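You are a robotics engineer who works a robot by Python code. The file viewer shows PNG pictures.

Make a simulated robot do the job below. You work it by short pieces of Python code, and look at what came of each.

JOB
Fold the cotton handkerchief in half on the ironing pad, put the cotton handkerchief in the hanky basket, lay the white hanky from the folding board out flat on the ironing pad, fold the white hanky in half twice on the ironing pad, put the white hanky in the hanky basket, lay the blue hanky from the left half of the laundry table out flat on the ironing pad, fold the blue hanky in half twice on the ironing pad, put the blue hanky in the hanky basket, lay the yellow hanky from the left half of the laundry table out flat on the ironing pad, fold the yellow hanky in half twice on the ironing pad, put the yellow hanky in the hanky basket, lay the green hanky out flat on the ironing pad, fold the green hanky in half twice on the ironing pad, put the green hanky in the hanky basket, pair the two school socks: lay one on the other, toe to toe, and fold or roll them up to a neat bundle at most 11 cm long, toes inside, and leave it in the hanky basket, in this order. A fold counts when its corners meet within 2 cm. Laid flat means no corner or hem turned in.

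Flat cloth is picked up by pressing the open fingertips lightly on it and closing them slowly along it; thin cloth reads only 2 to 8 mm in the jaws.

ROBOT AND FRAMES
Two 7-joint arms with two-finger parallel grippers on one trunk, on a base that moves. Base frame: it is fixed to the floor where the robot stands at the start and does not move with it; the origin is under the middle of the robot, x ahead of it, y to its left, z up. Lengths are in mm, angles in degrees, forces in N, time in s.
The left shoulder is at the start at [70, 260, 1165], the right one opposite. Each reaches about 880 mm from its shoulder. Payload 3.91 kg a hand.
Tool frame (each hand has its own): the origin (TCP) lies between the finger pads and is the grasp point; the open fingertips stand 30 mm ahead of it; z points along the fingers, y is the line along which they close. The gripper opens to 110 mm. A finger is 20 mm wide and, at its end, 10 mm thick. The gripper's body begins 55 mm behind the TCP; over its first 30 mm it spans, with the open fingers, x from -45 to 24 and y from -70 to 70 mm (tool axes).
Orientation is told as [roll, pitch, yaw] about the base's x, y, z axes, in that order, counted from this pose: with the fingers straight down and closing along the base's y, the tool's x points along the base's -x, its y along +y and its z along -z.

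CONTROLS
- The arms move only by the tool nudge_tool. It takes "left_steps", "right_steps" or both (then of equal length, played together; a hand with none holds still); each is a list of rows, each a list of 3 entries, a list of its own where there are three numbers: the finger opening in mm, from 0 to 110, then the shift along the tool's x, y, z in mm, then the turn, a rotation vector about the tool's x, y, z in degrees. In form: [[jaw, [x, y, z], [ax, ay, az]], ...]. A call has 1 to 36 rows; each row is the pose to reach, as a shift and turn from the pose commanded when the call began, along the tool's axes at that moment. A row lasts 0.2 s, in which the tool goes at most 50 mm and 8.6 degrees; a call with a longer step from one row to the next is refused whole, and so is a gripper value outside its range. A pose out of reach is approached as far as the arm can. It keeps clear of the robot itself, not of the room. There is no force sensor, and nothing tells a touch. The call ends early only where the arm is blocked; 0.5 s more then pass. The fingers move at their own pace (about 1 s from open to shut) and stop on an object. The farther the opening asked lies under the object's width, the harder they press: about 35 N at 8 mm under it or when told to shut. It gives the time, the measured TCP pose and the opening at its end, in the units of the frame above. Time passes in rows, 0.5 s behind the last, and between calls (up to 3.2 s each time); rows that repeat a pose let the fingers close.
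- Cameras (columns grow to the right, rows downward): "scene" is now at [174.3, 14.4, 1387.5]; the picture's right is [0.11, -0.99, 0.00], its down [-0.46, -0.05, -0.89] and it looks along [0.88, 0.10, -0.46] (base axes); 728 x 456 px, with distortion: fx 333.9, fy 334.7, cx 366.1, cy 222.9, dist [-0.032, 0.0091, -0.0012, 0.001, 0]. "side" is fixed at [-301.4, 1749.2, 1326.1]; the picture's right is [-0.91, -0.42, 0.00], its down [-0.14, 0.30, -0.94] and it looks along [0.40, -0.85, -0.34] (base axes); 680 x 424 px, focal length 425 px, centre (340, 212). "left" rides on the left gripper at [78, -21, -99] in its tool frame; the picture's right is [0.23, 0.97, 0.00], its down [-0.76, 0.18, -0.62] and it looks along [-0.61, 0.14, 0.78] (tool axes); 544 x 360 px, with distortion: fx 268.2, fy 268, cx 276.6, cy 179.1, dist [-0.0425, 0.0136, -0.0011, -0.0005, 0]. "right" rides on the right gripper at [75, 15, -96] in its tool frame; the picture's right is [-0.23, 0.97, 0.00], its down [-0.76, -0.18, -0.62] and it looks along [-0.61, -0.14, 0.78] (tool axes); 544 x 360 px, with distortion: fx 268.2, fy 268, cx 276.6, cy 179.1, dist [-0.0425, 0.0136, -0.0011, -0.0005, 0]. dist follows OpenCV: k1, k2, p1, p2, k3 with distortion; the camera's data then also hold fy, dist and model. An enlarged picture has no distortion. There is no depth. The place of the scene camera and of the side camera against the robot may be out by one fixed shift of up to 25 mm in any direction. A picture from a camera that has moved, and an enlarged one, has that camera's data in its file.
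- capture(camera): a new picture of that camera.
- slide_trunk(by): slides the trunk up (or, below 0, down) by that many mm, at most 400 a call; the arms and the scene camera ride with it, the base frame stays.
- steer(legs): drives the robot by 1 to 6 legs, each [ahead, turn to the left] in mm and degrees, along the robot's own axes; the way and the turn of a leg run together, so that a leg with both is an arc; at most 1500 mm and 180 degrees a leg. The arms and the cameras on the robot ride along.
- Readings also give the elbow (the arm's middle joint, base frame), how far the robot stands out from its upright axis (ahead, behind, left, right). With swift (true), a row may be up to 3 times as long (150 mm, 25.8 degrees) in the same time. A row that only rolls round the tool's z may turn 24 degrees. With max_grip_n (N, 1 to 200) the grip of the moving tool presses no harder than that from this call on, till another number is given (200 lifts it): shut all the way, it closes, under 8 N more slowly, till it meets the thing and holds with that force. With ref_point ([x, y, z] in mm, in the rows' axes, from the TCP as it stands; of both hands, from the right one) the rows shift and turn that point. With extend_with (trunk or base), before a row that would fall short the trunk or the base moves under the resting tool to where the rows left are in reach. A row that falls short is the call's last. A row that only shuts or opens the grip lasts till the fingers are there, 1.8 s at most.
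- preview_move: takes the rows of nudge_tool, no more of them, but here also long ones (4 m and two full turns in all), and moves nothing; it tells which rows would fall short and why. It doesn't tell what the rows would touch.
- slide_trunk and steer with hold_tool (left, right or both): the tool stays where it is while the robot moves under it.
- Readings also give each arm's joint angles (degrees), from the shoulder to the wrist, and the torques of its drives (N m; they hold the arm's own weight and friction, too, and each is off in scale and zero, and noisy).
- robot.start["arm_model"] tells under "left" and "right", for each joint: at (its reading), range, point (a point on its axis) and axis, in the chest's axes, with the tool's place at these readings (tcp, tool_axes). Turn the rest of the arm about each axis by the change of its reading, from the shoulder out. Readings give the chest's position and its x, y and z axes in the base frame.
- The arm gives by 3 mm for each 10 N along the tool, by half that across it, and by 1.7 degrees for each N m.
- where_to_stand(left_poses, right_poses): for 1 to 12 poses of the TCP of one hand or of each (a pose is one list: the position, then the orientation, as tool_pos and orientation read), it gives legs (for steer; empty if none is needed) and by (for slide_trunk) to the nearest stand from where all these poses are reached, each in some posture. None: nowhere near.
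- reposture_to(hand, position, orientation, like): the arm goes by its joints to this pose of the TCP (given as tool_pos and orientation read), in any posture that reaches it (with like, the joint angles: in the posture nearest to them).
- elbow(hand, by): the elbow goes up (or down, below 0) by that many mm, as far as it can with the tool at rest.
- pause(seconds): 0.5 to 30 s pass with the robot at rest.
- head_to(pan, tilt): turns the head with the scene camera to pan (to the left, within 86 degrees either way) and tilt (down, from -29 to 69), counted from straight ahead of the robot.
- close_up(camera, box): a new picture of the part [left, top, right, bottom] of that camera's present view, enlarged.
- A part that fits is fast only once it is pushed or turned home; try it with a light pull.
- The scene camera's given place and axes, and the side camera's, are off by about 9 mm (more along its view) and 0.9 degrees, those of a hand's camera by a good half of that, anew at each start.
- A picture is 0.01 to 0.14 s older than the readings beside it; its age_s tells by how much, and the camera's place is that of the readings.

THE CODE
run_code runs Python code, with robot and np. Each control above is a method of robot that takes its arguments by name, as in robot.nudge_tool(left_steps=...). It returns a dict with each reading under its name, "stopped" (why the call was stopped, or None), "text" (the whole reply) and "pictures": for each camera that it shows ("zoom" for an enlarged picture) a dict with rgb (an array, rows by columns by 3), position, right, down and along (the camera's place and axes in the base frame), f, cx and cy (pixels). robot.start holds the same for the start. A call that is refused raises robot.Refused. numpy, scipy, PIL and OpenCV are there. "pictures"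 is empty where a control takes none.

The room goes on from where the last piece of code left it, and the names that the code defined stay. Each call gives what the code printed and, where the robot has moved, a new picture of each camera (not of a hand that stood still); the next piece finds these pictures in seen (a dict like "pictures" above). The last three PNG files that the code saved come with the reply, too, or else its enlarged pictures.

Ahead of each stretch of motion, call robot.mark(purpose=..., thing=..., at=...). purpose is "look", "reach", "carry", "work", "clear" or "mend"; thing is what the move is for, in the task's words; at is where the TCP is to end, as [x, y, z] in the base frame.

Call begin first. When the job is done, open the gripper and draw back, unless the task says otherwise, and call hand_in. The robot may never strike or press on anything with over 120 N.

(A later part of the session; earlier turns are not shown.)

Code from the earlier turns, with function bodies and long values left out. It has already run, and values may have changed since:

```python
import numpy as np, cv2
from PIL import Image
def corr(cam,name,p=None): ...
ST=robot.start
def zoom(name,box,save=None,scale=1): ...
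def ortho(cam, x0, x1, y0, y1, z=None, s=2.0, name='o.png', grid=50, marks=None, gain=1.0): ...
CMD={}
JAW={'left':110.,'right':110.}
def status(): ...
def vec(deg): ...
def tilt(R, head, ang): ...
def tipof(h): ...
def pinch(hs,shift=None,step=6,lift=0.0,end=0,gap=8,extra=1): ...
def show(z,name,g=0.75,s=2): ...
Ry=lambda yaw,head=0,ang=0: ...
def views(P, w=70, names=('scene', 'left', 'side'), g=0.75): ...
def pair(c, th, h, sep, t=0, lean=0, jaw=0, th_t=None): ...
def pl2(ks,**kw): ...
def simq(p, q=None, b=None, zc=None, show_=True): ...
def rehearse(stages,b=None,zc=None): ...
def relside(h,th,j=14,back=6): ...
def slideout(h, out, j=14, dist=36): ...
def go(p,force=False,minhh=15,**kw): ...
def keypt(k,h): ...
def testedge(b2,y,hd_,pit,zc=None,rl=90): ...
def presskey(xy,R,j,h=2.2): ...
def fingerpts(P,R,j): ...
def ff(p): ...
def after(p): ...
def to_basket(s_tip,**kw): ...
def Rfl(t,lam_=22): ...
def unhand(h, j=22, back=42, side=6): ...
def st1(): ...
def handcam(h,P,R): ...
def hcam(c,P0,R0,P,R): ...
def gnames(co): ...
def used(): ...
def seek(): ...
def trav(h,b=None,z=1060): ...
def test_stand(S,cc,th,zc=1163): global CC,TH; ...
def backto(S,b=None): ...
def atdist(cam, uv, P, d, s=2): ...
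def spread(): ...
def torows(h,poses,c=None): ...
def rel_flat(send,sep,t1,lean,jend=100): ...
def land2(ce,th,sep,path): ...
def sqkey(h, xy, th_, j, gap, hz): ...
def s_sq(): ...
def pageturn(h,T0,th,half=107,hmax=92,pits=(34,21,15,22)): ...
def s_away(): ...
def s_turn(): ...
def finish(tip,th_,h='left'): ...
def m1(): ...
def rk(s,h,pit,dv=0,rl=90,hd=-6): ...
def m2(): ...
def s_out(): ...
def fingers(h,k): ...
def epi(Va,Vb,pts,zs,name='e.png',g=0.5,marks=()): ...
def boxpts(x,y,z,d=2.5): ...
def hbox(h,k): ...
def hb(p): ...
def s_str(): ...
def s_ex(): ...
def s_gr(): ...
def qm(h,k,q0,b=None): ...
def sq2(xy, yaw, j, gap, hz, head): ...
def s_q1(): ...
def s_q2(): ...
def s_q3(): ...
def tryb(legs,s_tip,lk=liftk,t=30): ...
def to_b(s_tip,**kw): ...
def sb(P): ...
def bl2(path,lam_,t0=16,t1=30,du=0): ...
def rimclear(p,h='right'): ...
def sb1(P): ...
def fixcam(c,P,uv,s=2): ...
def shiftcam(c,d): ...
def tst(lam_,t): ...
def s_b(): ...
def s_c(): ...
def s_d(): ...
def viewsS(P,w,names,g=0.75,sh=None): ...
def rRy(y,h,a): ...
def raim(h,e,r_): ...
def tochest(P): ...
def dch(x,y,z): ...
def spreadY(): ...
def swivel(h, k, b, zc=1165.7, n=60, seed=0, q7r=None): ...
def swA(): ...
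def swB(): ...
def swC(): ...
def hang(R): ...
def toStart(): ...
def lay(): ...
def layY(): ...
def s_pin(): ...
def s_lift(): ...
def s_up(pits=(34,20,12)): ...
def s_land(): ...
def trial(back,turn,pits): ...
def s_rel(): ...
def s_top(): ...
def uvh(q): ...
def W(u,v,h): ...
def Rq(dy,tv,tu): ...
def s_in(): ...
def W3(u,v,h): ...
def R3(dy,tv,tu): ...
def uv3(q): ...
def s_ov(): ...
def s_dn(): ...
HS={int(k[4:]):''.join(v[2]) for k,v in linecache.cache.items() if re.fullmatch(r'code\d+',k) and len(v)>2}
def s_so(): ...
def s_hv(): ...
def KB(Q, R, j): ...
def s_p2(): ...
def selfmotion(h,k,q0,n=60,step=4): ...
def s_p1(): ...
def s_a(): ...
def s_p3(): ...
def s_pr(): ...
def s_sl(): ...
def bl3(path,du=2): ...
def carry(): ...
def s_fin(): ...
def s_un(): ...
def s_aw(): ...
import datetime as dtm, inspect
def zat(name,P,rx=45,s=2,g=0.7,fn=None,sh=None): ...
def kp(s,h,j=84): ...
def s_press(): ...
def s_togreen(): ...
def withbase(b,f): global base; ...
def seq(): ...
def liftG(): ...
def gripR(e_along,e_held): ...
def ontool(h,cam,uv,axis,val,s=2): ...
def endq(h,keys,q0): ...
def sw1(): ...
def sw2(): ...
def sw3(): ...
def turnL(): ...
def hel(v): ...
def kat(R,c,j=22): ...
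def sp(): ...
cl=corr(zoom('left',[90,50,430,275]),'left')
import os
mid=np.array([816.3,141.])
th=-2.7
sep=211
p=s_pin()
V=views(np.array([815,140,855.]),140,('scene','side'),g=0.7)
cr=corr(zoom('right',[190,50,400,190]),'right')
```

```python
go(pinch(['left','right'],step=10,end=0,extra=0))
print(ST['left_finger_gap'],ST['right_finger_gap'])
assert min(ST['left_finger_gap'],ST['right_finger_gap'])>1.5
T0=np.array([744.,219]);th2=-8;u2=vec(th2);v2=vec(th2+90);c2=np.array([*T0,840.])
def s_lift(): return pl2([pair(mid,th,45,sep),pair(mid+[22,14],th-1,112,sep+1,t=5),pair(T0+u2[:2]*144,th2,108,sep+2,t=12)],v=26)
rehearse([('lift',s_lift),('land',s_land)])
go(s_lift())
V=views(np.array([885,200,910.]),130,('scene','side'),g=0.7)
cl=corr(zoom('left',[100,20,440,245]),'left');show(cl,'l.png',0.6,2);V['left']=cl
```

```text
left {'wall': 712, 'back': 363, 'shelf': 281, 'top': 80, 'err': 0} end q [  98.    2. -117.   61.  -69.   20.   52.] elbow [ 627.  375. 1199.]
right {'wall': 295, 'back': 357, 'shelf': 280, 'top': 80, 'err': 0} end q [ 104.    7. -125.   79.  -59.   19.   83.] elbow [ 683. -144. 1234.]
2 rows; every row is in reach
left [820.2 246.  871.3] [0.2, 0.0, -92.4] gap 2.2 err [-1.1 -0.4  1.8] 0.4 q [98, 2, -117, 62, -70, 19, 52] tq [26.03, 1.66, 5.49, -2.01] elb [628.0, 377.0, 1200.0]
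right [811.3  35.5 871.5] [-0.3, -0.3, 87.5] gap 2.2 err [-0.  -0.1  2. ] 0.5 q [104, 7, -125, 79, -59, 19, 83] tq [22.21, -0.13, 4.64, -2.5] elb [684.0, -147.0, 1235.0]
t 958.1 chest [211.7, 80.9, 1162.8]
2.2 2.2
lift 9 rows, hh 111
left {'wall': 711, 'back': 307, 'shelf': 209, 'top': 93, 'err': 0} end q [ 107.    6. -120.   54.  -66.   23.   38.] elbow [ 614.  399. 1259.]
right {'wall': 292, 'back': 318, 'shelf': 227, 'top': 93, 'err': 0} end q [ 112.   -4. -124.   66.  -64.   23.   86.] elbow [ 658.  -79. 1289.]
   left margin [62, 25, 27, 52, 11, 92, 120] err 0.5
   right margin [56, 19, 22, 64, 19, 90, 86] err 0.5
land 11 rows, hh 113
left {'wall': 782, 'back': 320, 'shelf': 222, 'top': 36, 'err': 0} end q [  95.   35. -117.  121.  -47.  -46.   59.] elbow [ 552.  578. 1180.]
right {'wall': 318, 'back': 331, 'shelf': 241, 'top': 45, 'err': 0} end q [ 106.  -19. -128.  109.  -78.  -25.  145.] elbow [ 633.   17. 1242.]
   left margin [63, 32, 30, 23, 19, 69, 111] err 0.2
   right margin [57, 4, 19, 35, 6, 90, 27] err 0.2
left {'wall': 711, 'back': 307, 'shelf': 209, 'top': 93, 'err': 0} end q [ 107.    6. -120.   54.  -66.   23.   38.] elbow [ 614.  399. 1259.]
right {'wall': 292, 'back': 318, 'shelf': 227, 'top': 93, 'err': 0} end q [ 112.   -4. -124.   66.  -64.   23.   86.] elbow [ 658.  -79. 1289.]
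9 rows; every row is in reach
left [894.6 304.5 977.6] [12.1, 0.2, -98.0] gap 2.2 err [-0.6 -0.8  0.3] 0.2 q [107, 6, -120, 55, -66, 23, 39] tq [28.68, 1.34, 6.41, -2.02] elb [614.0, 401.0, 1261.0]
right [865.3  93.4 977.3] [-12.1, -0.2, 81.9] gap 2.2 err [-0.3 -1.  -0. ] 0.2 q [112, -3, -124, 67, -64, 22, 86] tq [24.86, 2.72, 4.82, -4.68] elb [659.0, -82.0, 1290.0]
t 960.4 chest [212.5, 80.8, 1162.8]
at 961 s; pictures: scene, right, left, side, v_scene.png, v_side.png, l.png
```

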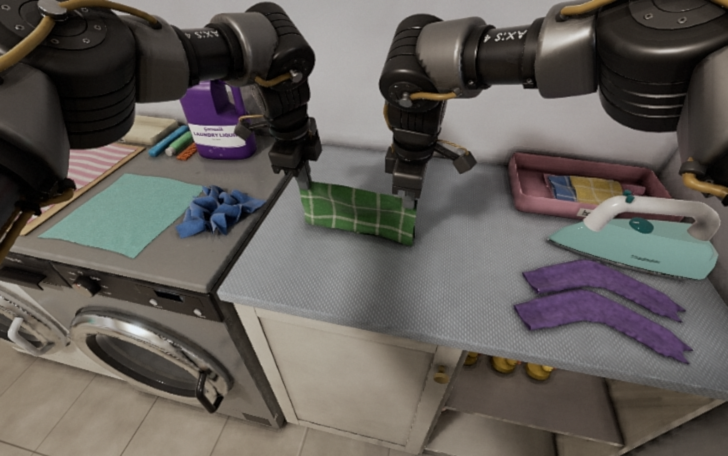

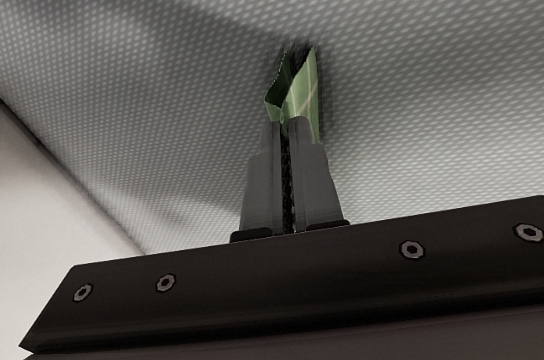

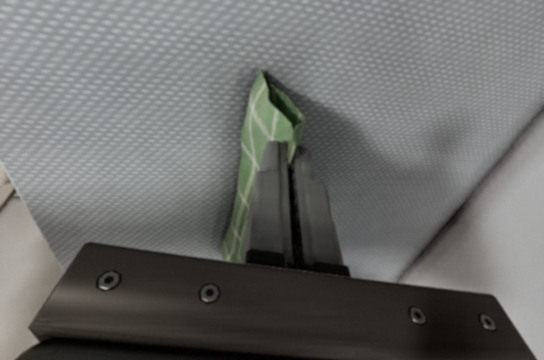

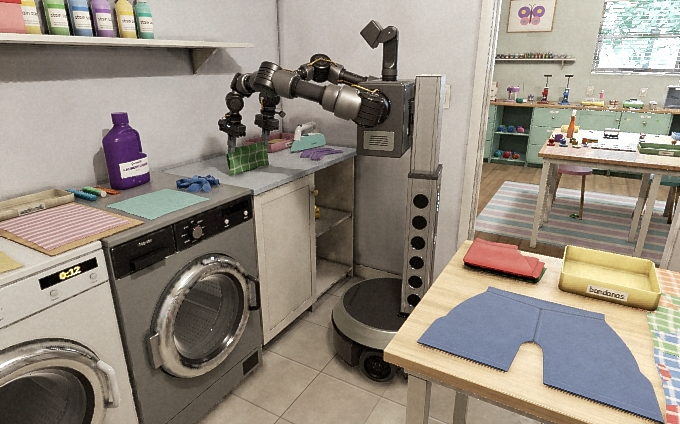

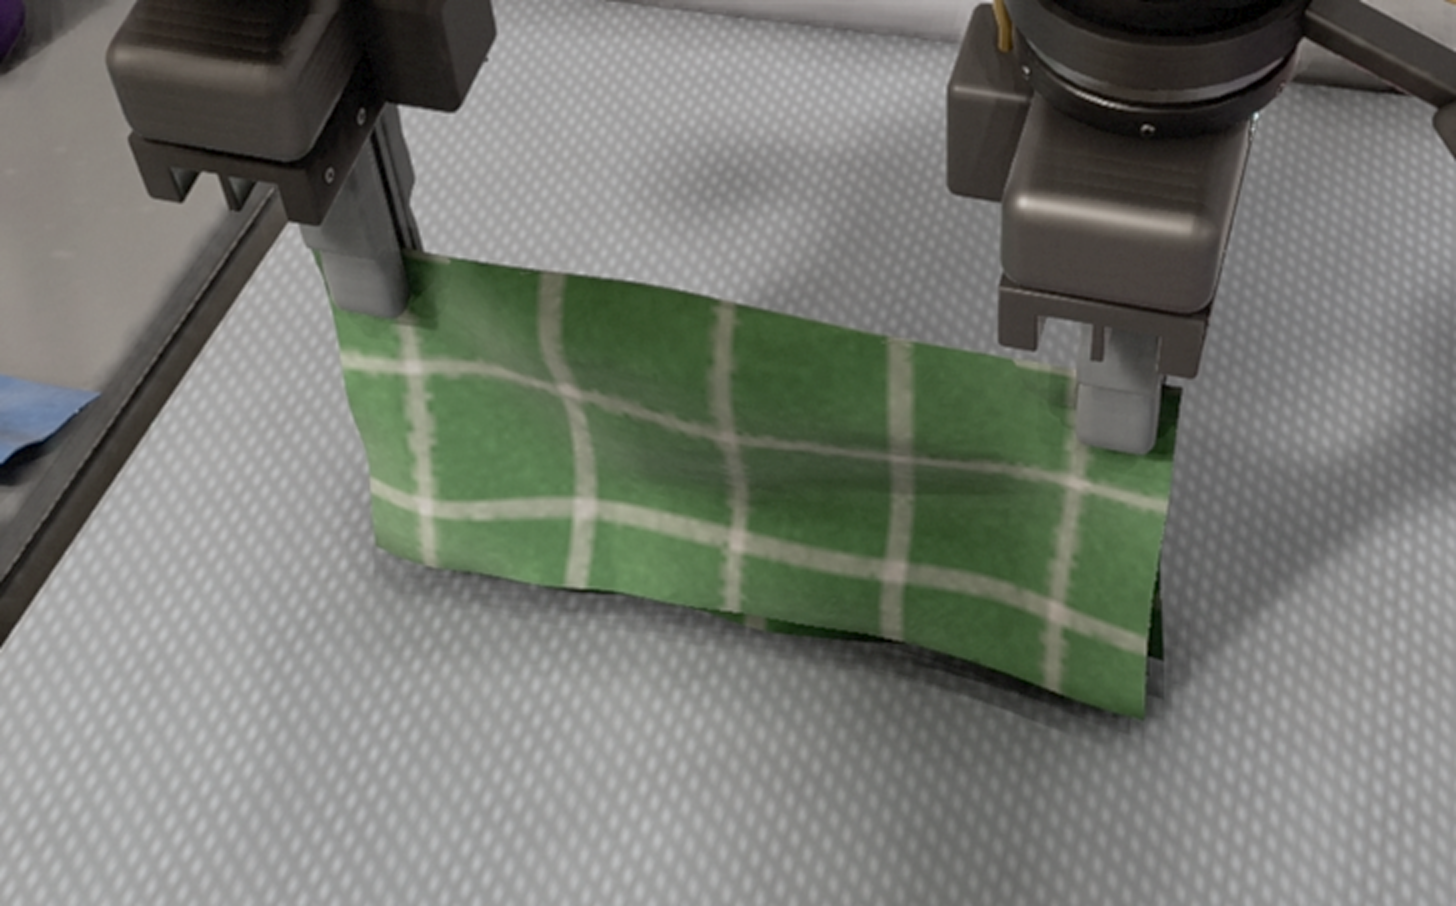

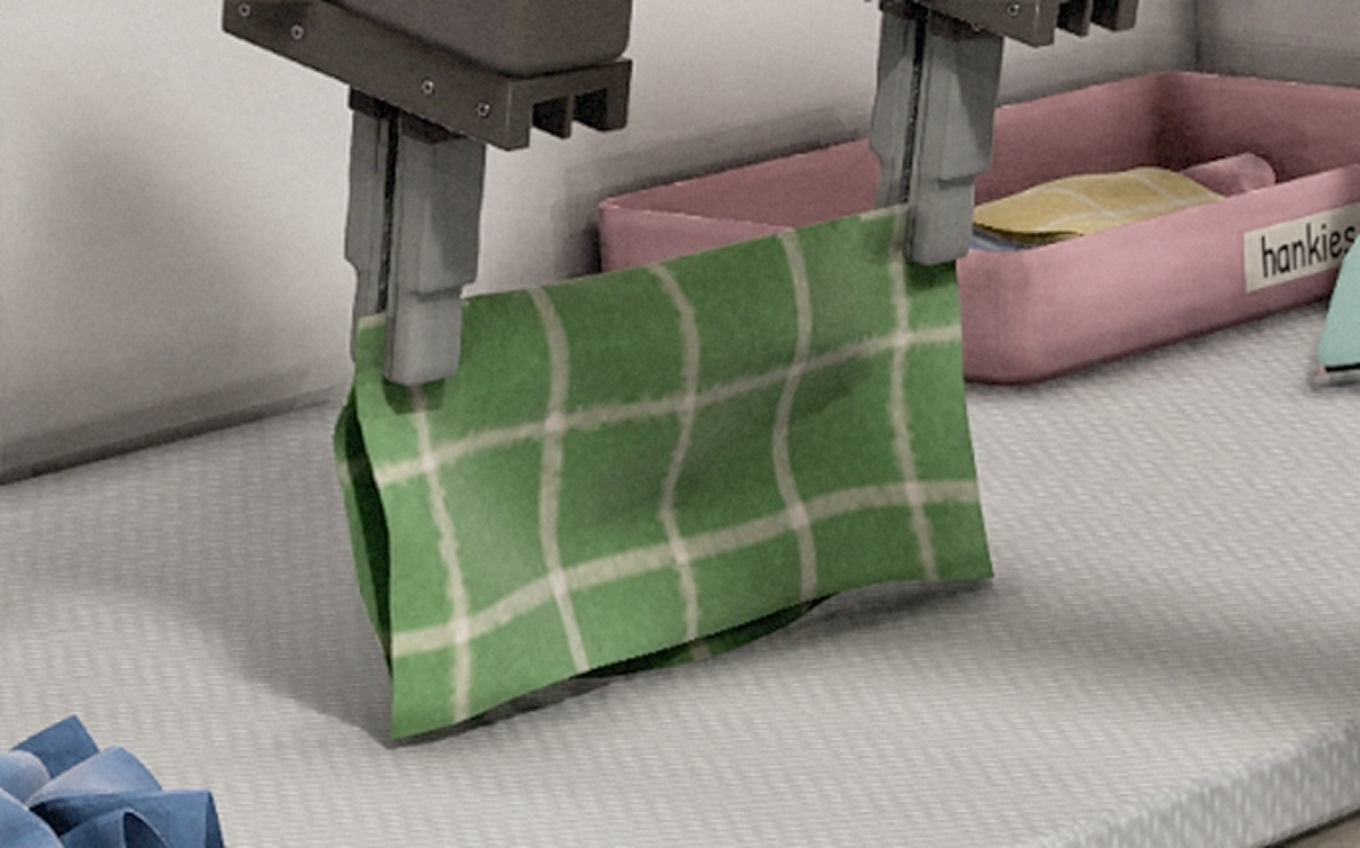

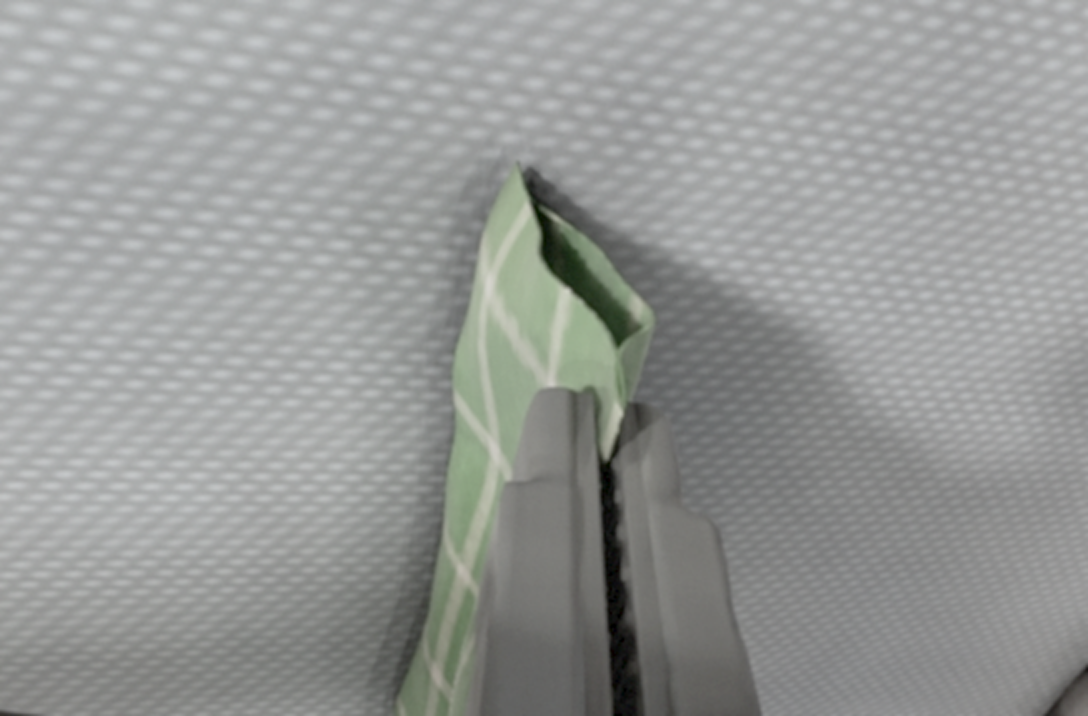

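```python
pl_=s_land();n_=5
go({h:pl_[h][:n_] for h in pl_})
V=views(np.array([860,240,875.]),90,('side',),g=0.7)
cl=corr(zoom('left',[150,20,490,245]),'left');show(cl,'l.png',0.6,2);V['left']=cl
cr=corr(zoom('right',[70,0,410,225]),'right');show(cr,'r.png',0.6,2);V['right']=cr
print(((tipof('left')-c2)@u2).round(),tipof('left')[2]-840)
```

```text
left {'wall': 782, 'back': 320, 'shelf': 222, 'top': 114, 'err': 0} end q [ 106.   26. -113.   99.  -58.  -11.   58.] elbow [ 577.  524. 1248.]
right {'wall': 318, 'back': 331, 'shelf': 241, 'top': 114, 'err': 0} end q [ 113.   -3. -120.   97.  -67.   -6.  113.] elbow [ 657.  -81. 1294.]
5 rows; every row is in reach
left [814.3 316.2 940.9] [27.0, 0.0, -97.9] gap 2.2 err [ 0.  -1.   0.4] 0.1 q [107, 25, -114, 100, -57, -11, 59] tq [24.07, -0.25, 7.6, -1.43] elb [576.0, 522.0, 1252.0]
right [784.5 104.4 940.7] [-26.8, -0.2, 82.0] gap 2.2 err [ 0.  -0.9  0.2] 0.2 q [113, -3, -121, 97, -66, -5, 113] tq [22.09, 2.9, 5.36, -3.74] elb [656.0, -81.0, 1296.0]
t 962.2 chest [212.8, 80.4, 1162.1]
70.0 73.74767124597918
at 962 s; pictures: scene, right, left, side, v_side.png, l.png, r.png
```

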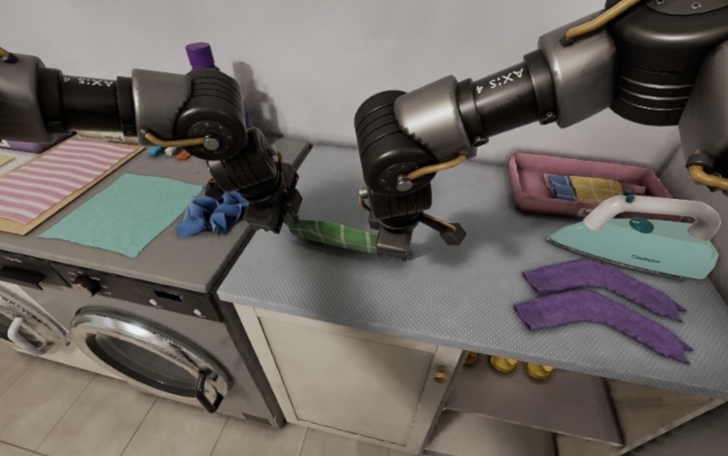

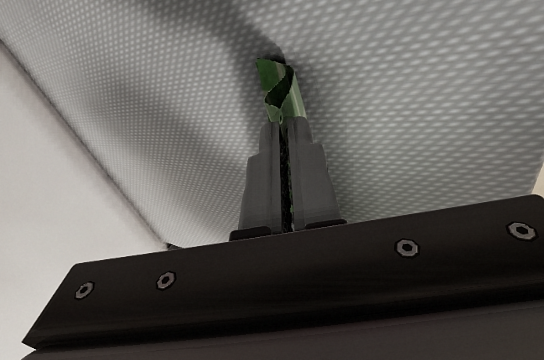

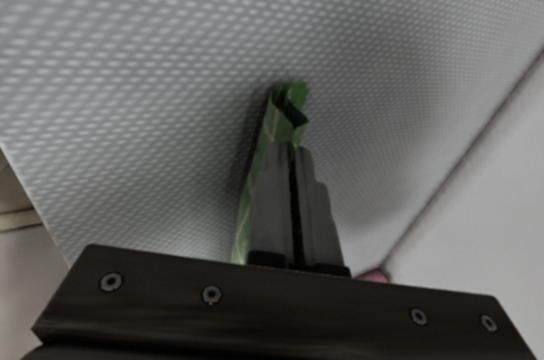

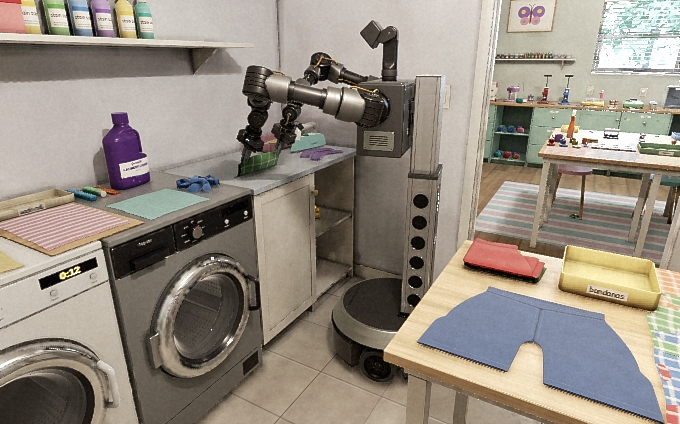

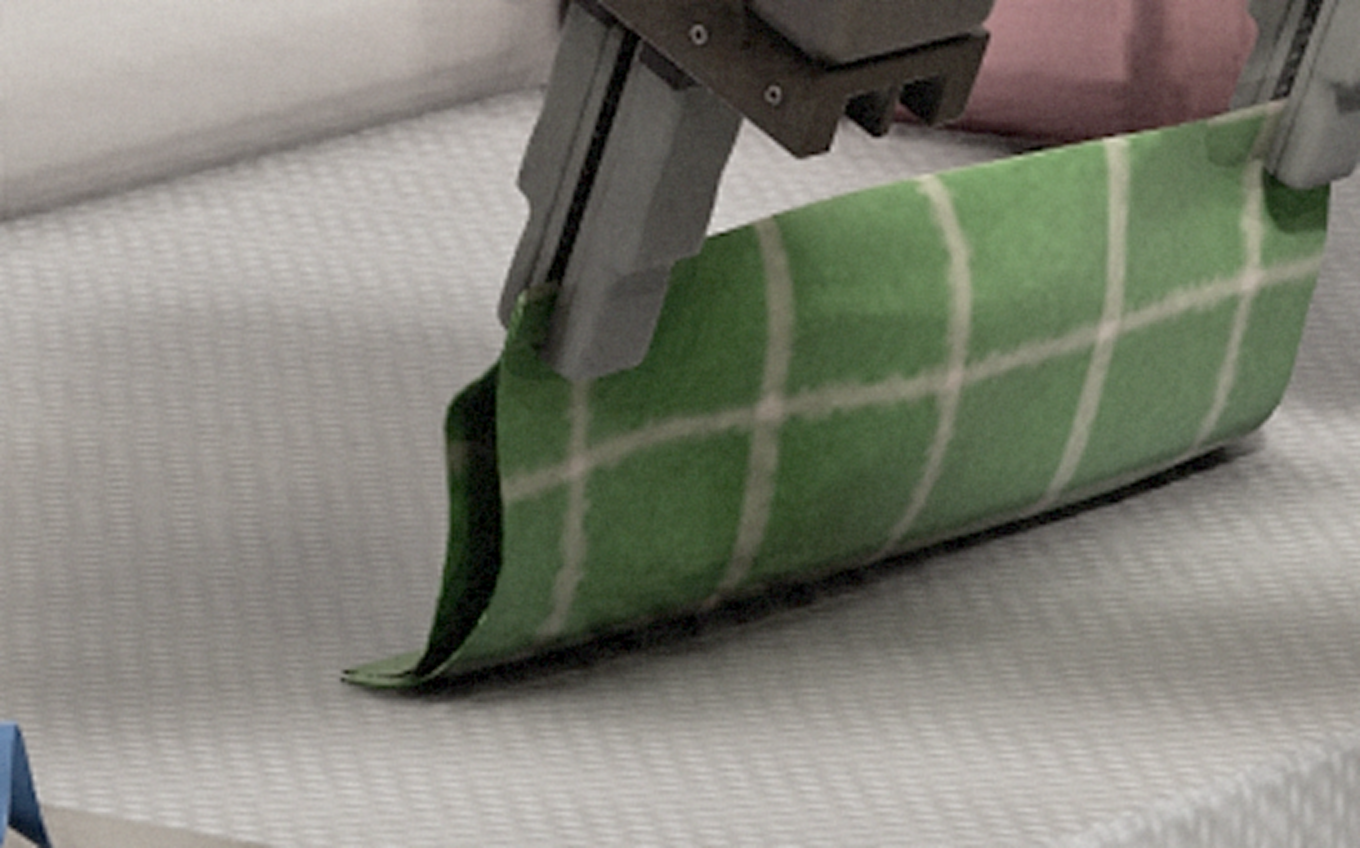

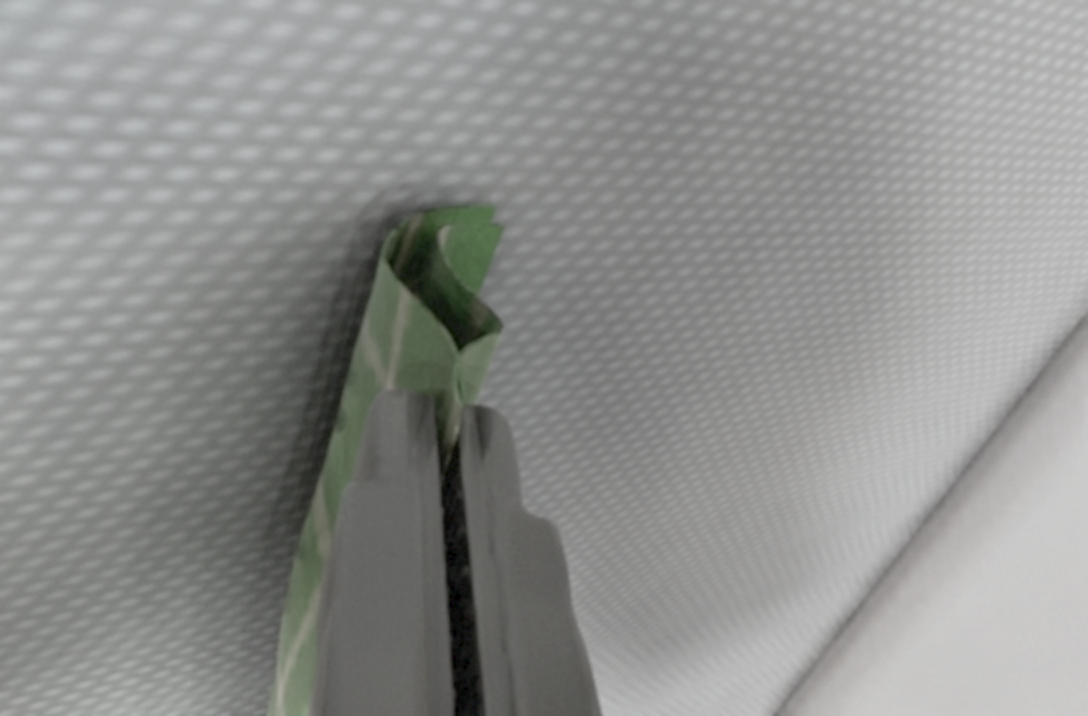

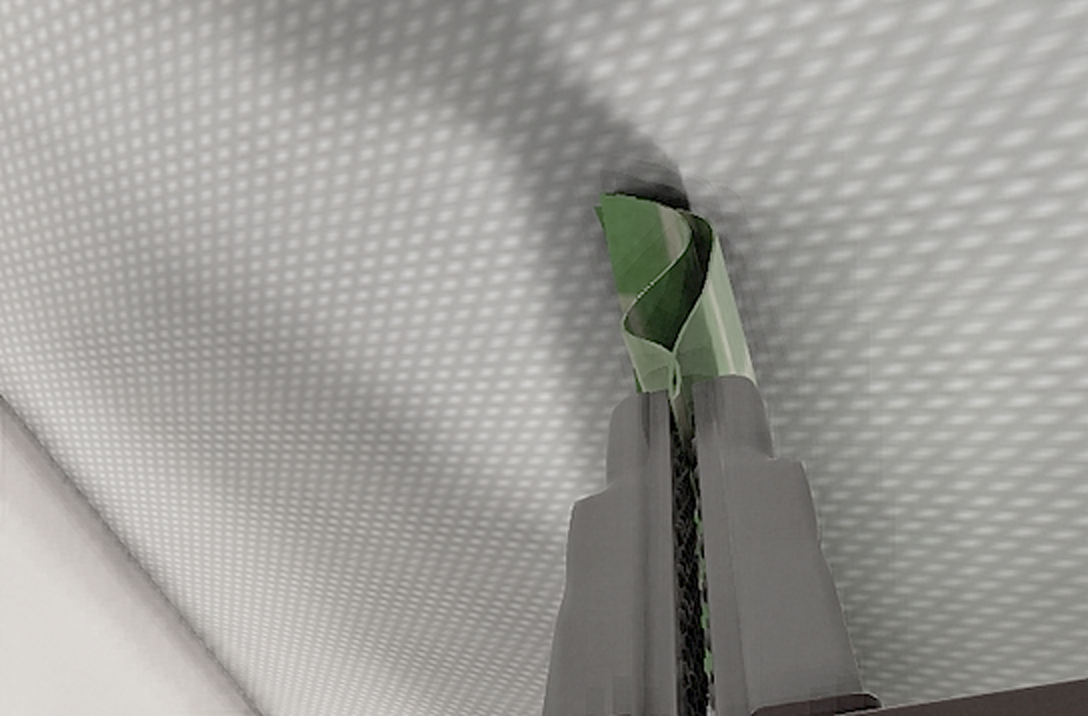

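```python
go({h:pl_[h][n_:] for h in pl_})
V0=views(np.array([795,210,850.]),130,('scene','side'),g=0.7)
p=s_rel();simq(p)
robot.mark(purpose='clear',thing='green hanky: right end of the crease',at=[float(x) for x in p['right'][-1][0].round(0)])
go(p)
V=views(np.array([790,205,850.]),120,('scene','side','right'),g=0.7)
```

```text
left {'wall': 810, 'back': 430, 'shelf': 361, 'top': 36, 'err': 0} end q [  97.   35. -119.  122.  -45.  -46.   60.] elbow [ 554.  576. 1186.]
right {'wall': 333, 'back': 441, 'shelf': 301, 'top': 45, 'err': 0} end q [ 107.  -20. -128.  109.  -78.  -25.  146.] elbow [ 632.   18. 1243.]
6 rows; every row is in reach
left [738.7 326.7 872.9] [41.7, -0.1, -97.8] gap 2.2 err [-0.3 -1.1  0.6] 0.4 q [96, 34, -118, 122, -47, -46, 60] tq [21.06, -0.66, 7.46, 1.34] elb [554.0, 576.0, 1183.0]
right [709.  115.6 872.9] [-41.8, -0.1, 82.2] gap 2.2 err [-0.2 -0.2  0.6] 0.3 q [106, -19, -127, 110, -79, -25, 146] tq [18.74, 3.06, 4.14, -1.62] elb [634.0, 15.0, 1242.0]
t 964.4 chest [212.4, 81.1, 1162.1]
Traceback (most recent call last):
  File "code596", line 3, in <module>
    p=s_rel();simq(p)
  File "code501", line 1, in s_rel
    def s_rel(): return chain(lambda:relside('right',th2),lambda:plan(R=[K((775,25,900),aim(0,-55,90),24),K((845,35,955),Rg(18,22,th2+135),50),K((900,75,965),Rg(22,12),64)],v=35))
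                        ~~~~~^^^^^^^^^^^^^^^^^^^^^^^^^^^^^^^^^^^^^^^^^^^^^^^^^^^^^^^^^^^^^^^^^^^^^^^^^^^^^^^^^^^^^^^^^^^^^^^^^^^^^^^^^^^^^^^^^^^^^^^^^^^^^^^^^^^^^^^^^^^^^^^^^^^^^^
  File "code103", line 16, in chain
    p=f();n=len(next(iter(p.values())))
  File "code501", line 1, in <lambda>
    def s_rel(): return chain(lambda:relside('right',th2),lambda:plan(R=[K((775,25,900),aim(0,-55,90),24),K((845,35,955),Rg(18,22,th2+135),50),K((900,75,965),Rg(22,12),64)],v=35))
                                                                                                                         ~~^^^^^^^^^^^^^^^
TypeError: 'numpy.ndarray' object is not callable
at 964 s; pictures: scene, right, left, side, v_scene.png, v_side.png
```

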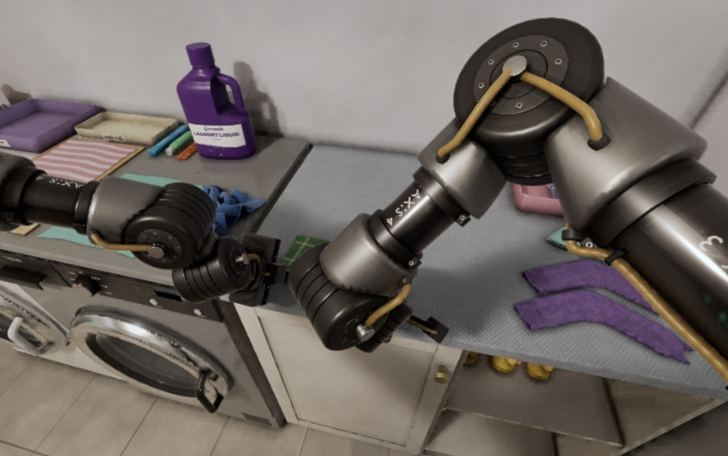

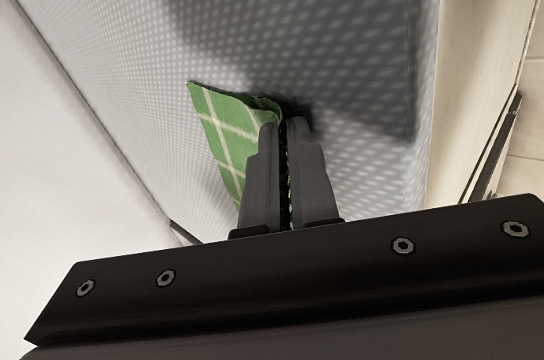

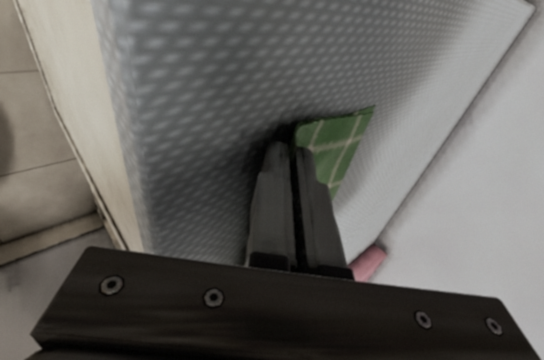

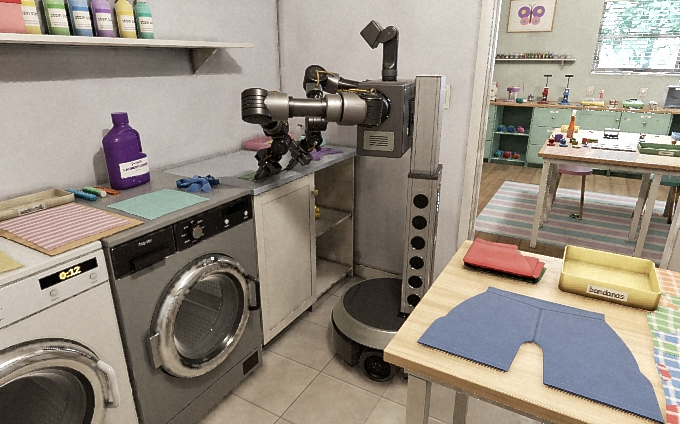

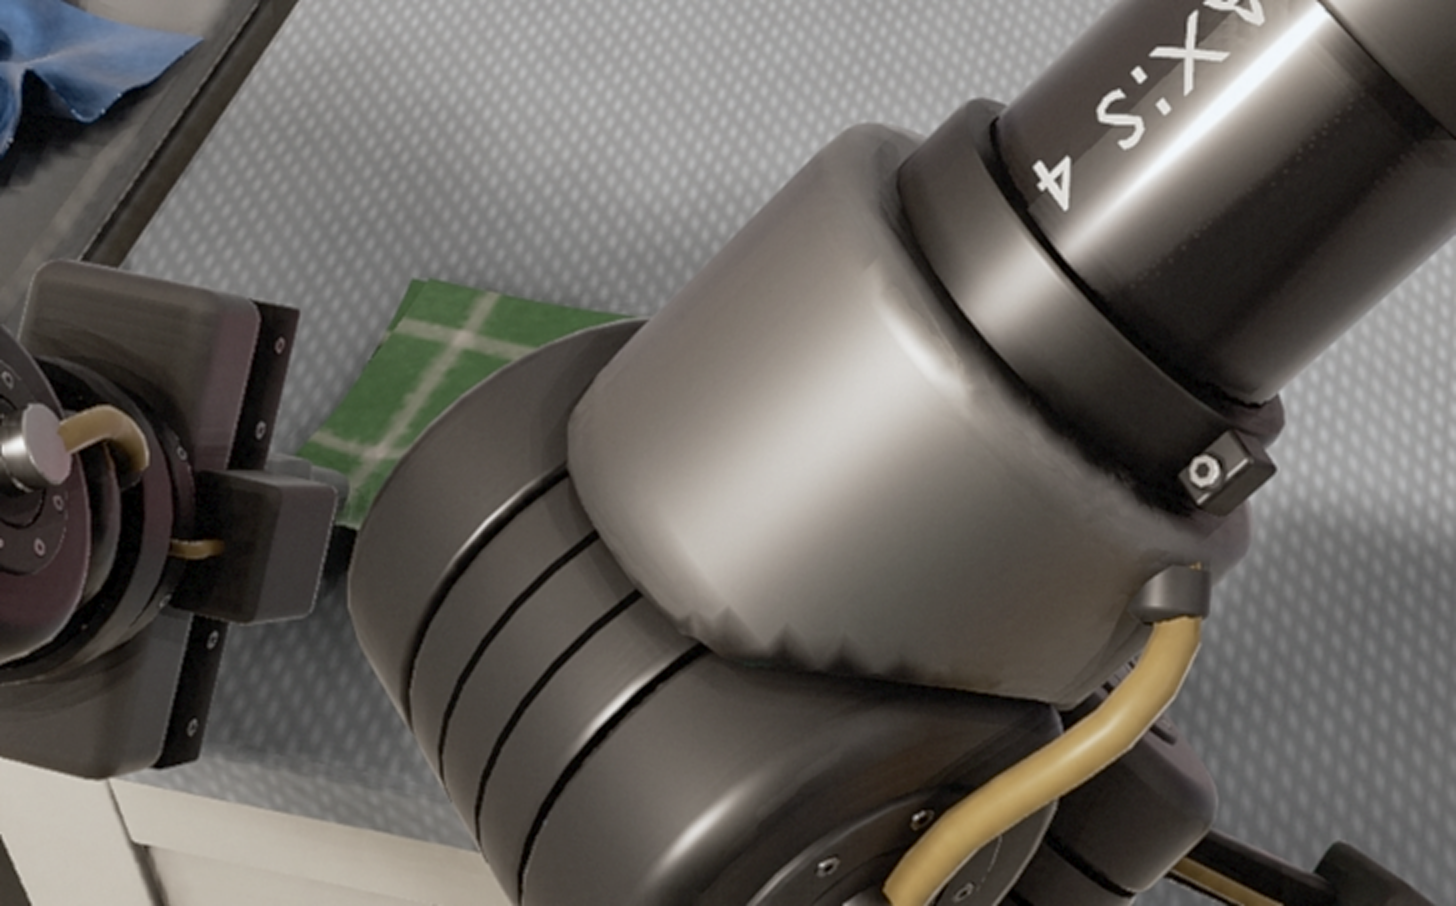

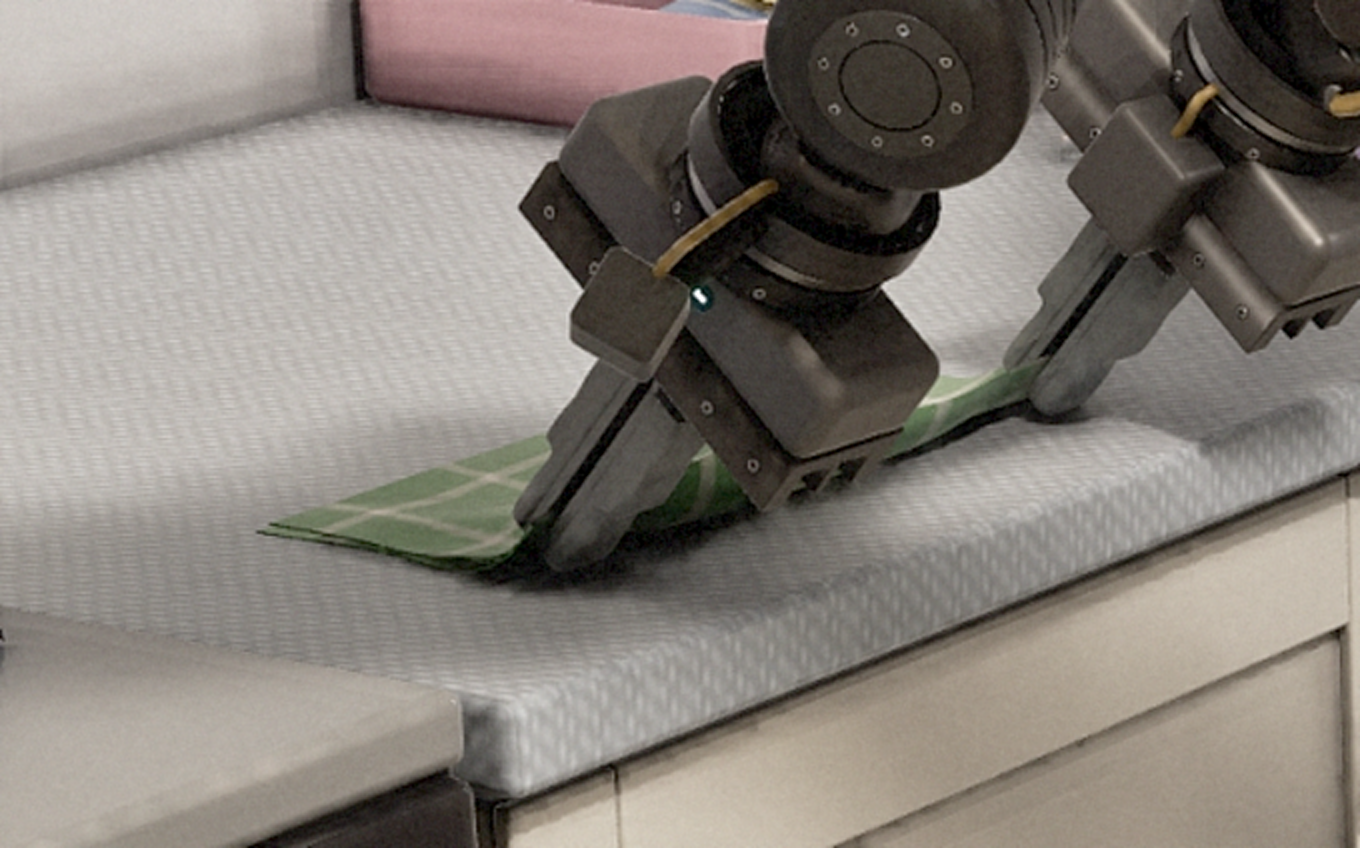

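```python
def Rg(tv,tu=0,yaw=None): 
    return tilt(tilt(Ry(th2+180 if yaw is None else yaw),th2,tu),th2+90,tv)
p=s_rel();simq(p)
robot.mark(purpose='clear',thing='green hanky: right end of the crease',at=[float(x) for x in p['right'][-1][0].round(0)])
go(p)
V=views(np.array([790,205,850.]),120,('scene','side','right'),g=0.7)
```

```text
right margin [55, 7, 17, 17, 2, 85, 14] err 0.4
right {'wall': 220, 'back': 267, 'shelf': 205, 'top': 55, 'err': 0} end q [ 115.   14. -127.   80.  -39.   18.    2.] elbow [ 664. -194. 1301.]
18 rows; every row is in reach
t: 969.2
left_tool_pos: [739.4, 326.6, 872.8]
left_orientation: [41.7, -0.1, -97.8]
left_finger_gap: 2.2
left_joint angles: [96.1, 34.4, -117.7, 121.4, -46.8, -46.1, 60.1]
left_joint torques: [22.21, -0.71, 7.55, 0.73, 0.42, -0.72, 0.13]
left_elbow: [554.0, 575.0, 1183.0]
right_tool_pos: [901.7, 105.8, 984.9]
right_orientation: [-22.5, 11.3, 167.5]
right_finger_gap: 64.2
right_joint angles: [112.4, 7.5, -126.7, 73.2, -38.7, 19.8, 3.3]
right_joint torques: [24.97, 1.4, 5.64, -4.48, 0.87, -0.26, 0.02]
right_elbow: [669.0, -152.0, 1290.0]
right joints allow a turn about the tool's z of: [200.0, -190.0]
trunk travel left (down, up): [-673.0, 267.0]
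robot x, y, heading: [212.1, 83.5, 6.8]
stands out: [740.0, 280.0, 530.0, 370.0]
chest position: [212.5, 81.1, 1162.8]
chest axes: [[0.9932, 0.1166, -0.0002], [-0.1166, 0.9932, -0.0001], [0.0002, 0.0001, 1.0]]
head pan, tilt: [0.0, 42.0]
left [739.4 326.6 872.8] [41.7, -0.1, -97.8] gap 2.2 err [ 0.4 -1.2  0.5] 0.4 q [96, 34, -118, 121, -47, -46, 60] tq [22.21, -0.71, 7.55, 0.73] elb [554.0, 575.0, 1183.0]
right [901.7 105.8 984.9] [-22.5, 11.3, 167.5] gap 64.2 err [ 9.4 40.8 -7.3] 0.2 q [112, 8, -127, 73, -39, 20, 3] tq [24.97, 1.4, 5.64, -4.48] elb [669.0, -152.0, 1290.0]
t 969.2 chest [212.5, 81.1, 1162.8]
Traceback (most recent call last):
  File "code597", line 5, in <module>
    go(p)
    ~~^^^
  File "code243", line 9, in go
    return _go(p,force,**kw)
  File "code51", line 23, in go
    if (ok or force) and 'every row' in r['text']: return play(p,**kw)
                                                          ~~~~^^^^^^^^
  File "code16", line 71, in play
    print(r['text']);status();sync(*p.keys());raise RuntimeError('move fell short')
                                              ^^^^^^^^^^^^^^^^^^^^^^^^^^^^^^^^^^^^^
RuntimeError: move fell short
at 969 s; pictures: scene, right, side
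```

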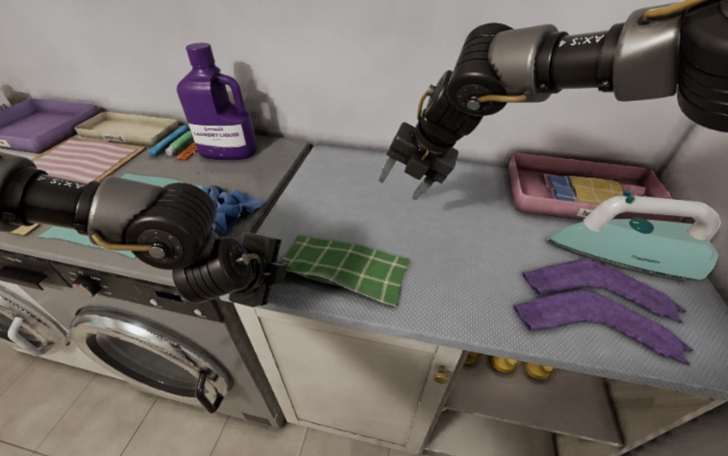

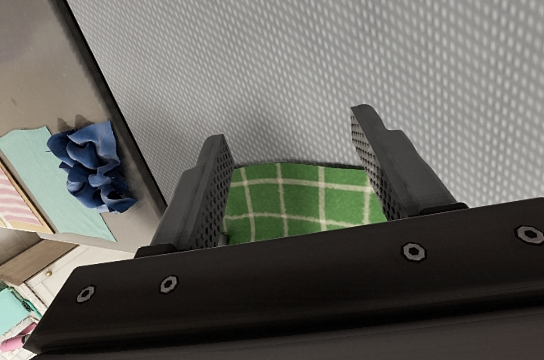

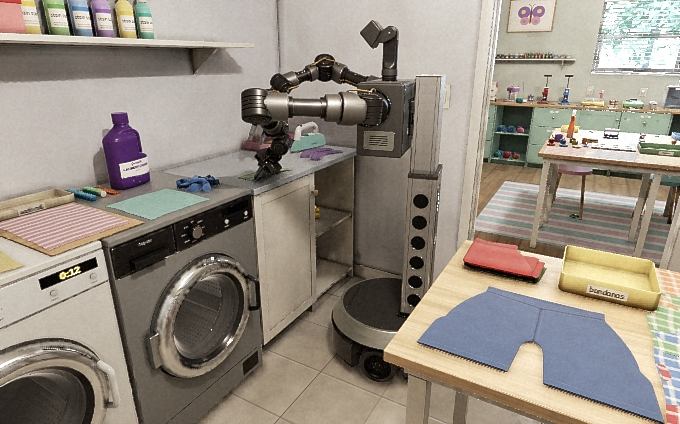

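```python
print(CMD['right'][0].round(1),JAW)
def chain(*specs):
    # specs: callables that build a plan from the present CMD/JAW; joined in order
    sv=dict(CMD),dict(JAW);ps=[]
    try:
        for f in specs:
            p=f();n=len(next(iter(p.values())))
            for h in p: CMD[h]=p[h][-1][:2];JAW[h]=p[h][-1][2]
            ps.append((p,n,dict(CMD),dict(JAW)))
    finally: CMD.update(sv[0]);JAW.update(sv[1])
    hs={h for p,*_ in ps for h in p}
    return {h:sum([p[h] if h in p else [(C_[h][0],C_[h][1],J_[h])]*n for p,n,C_,J_ in ps],[]) for h in hs}
V=views(np.array([790,205,850.]),120,('scene','side','right'),g=0.7)
```

```text
[901.7 105.8 984.9] {'left': 0, 'right': 64}
at 969 s; pictures: v_scene.png, v_side.png, v_right.png
```

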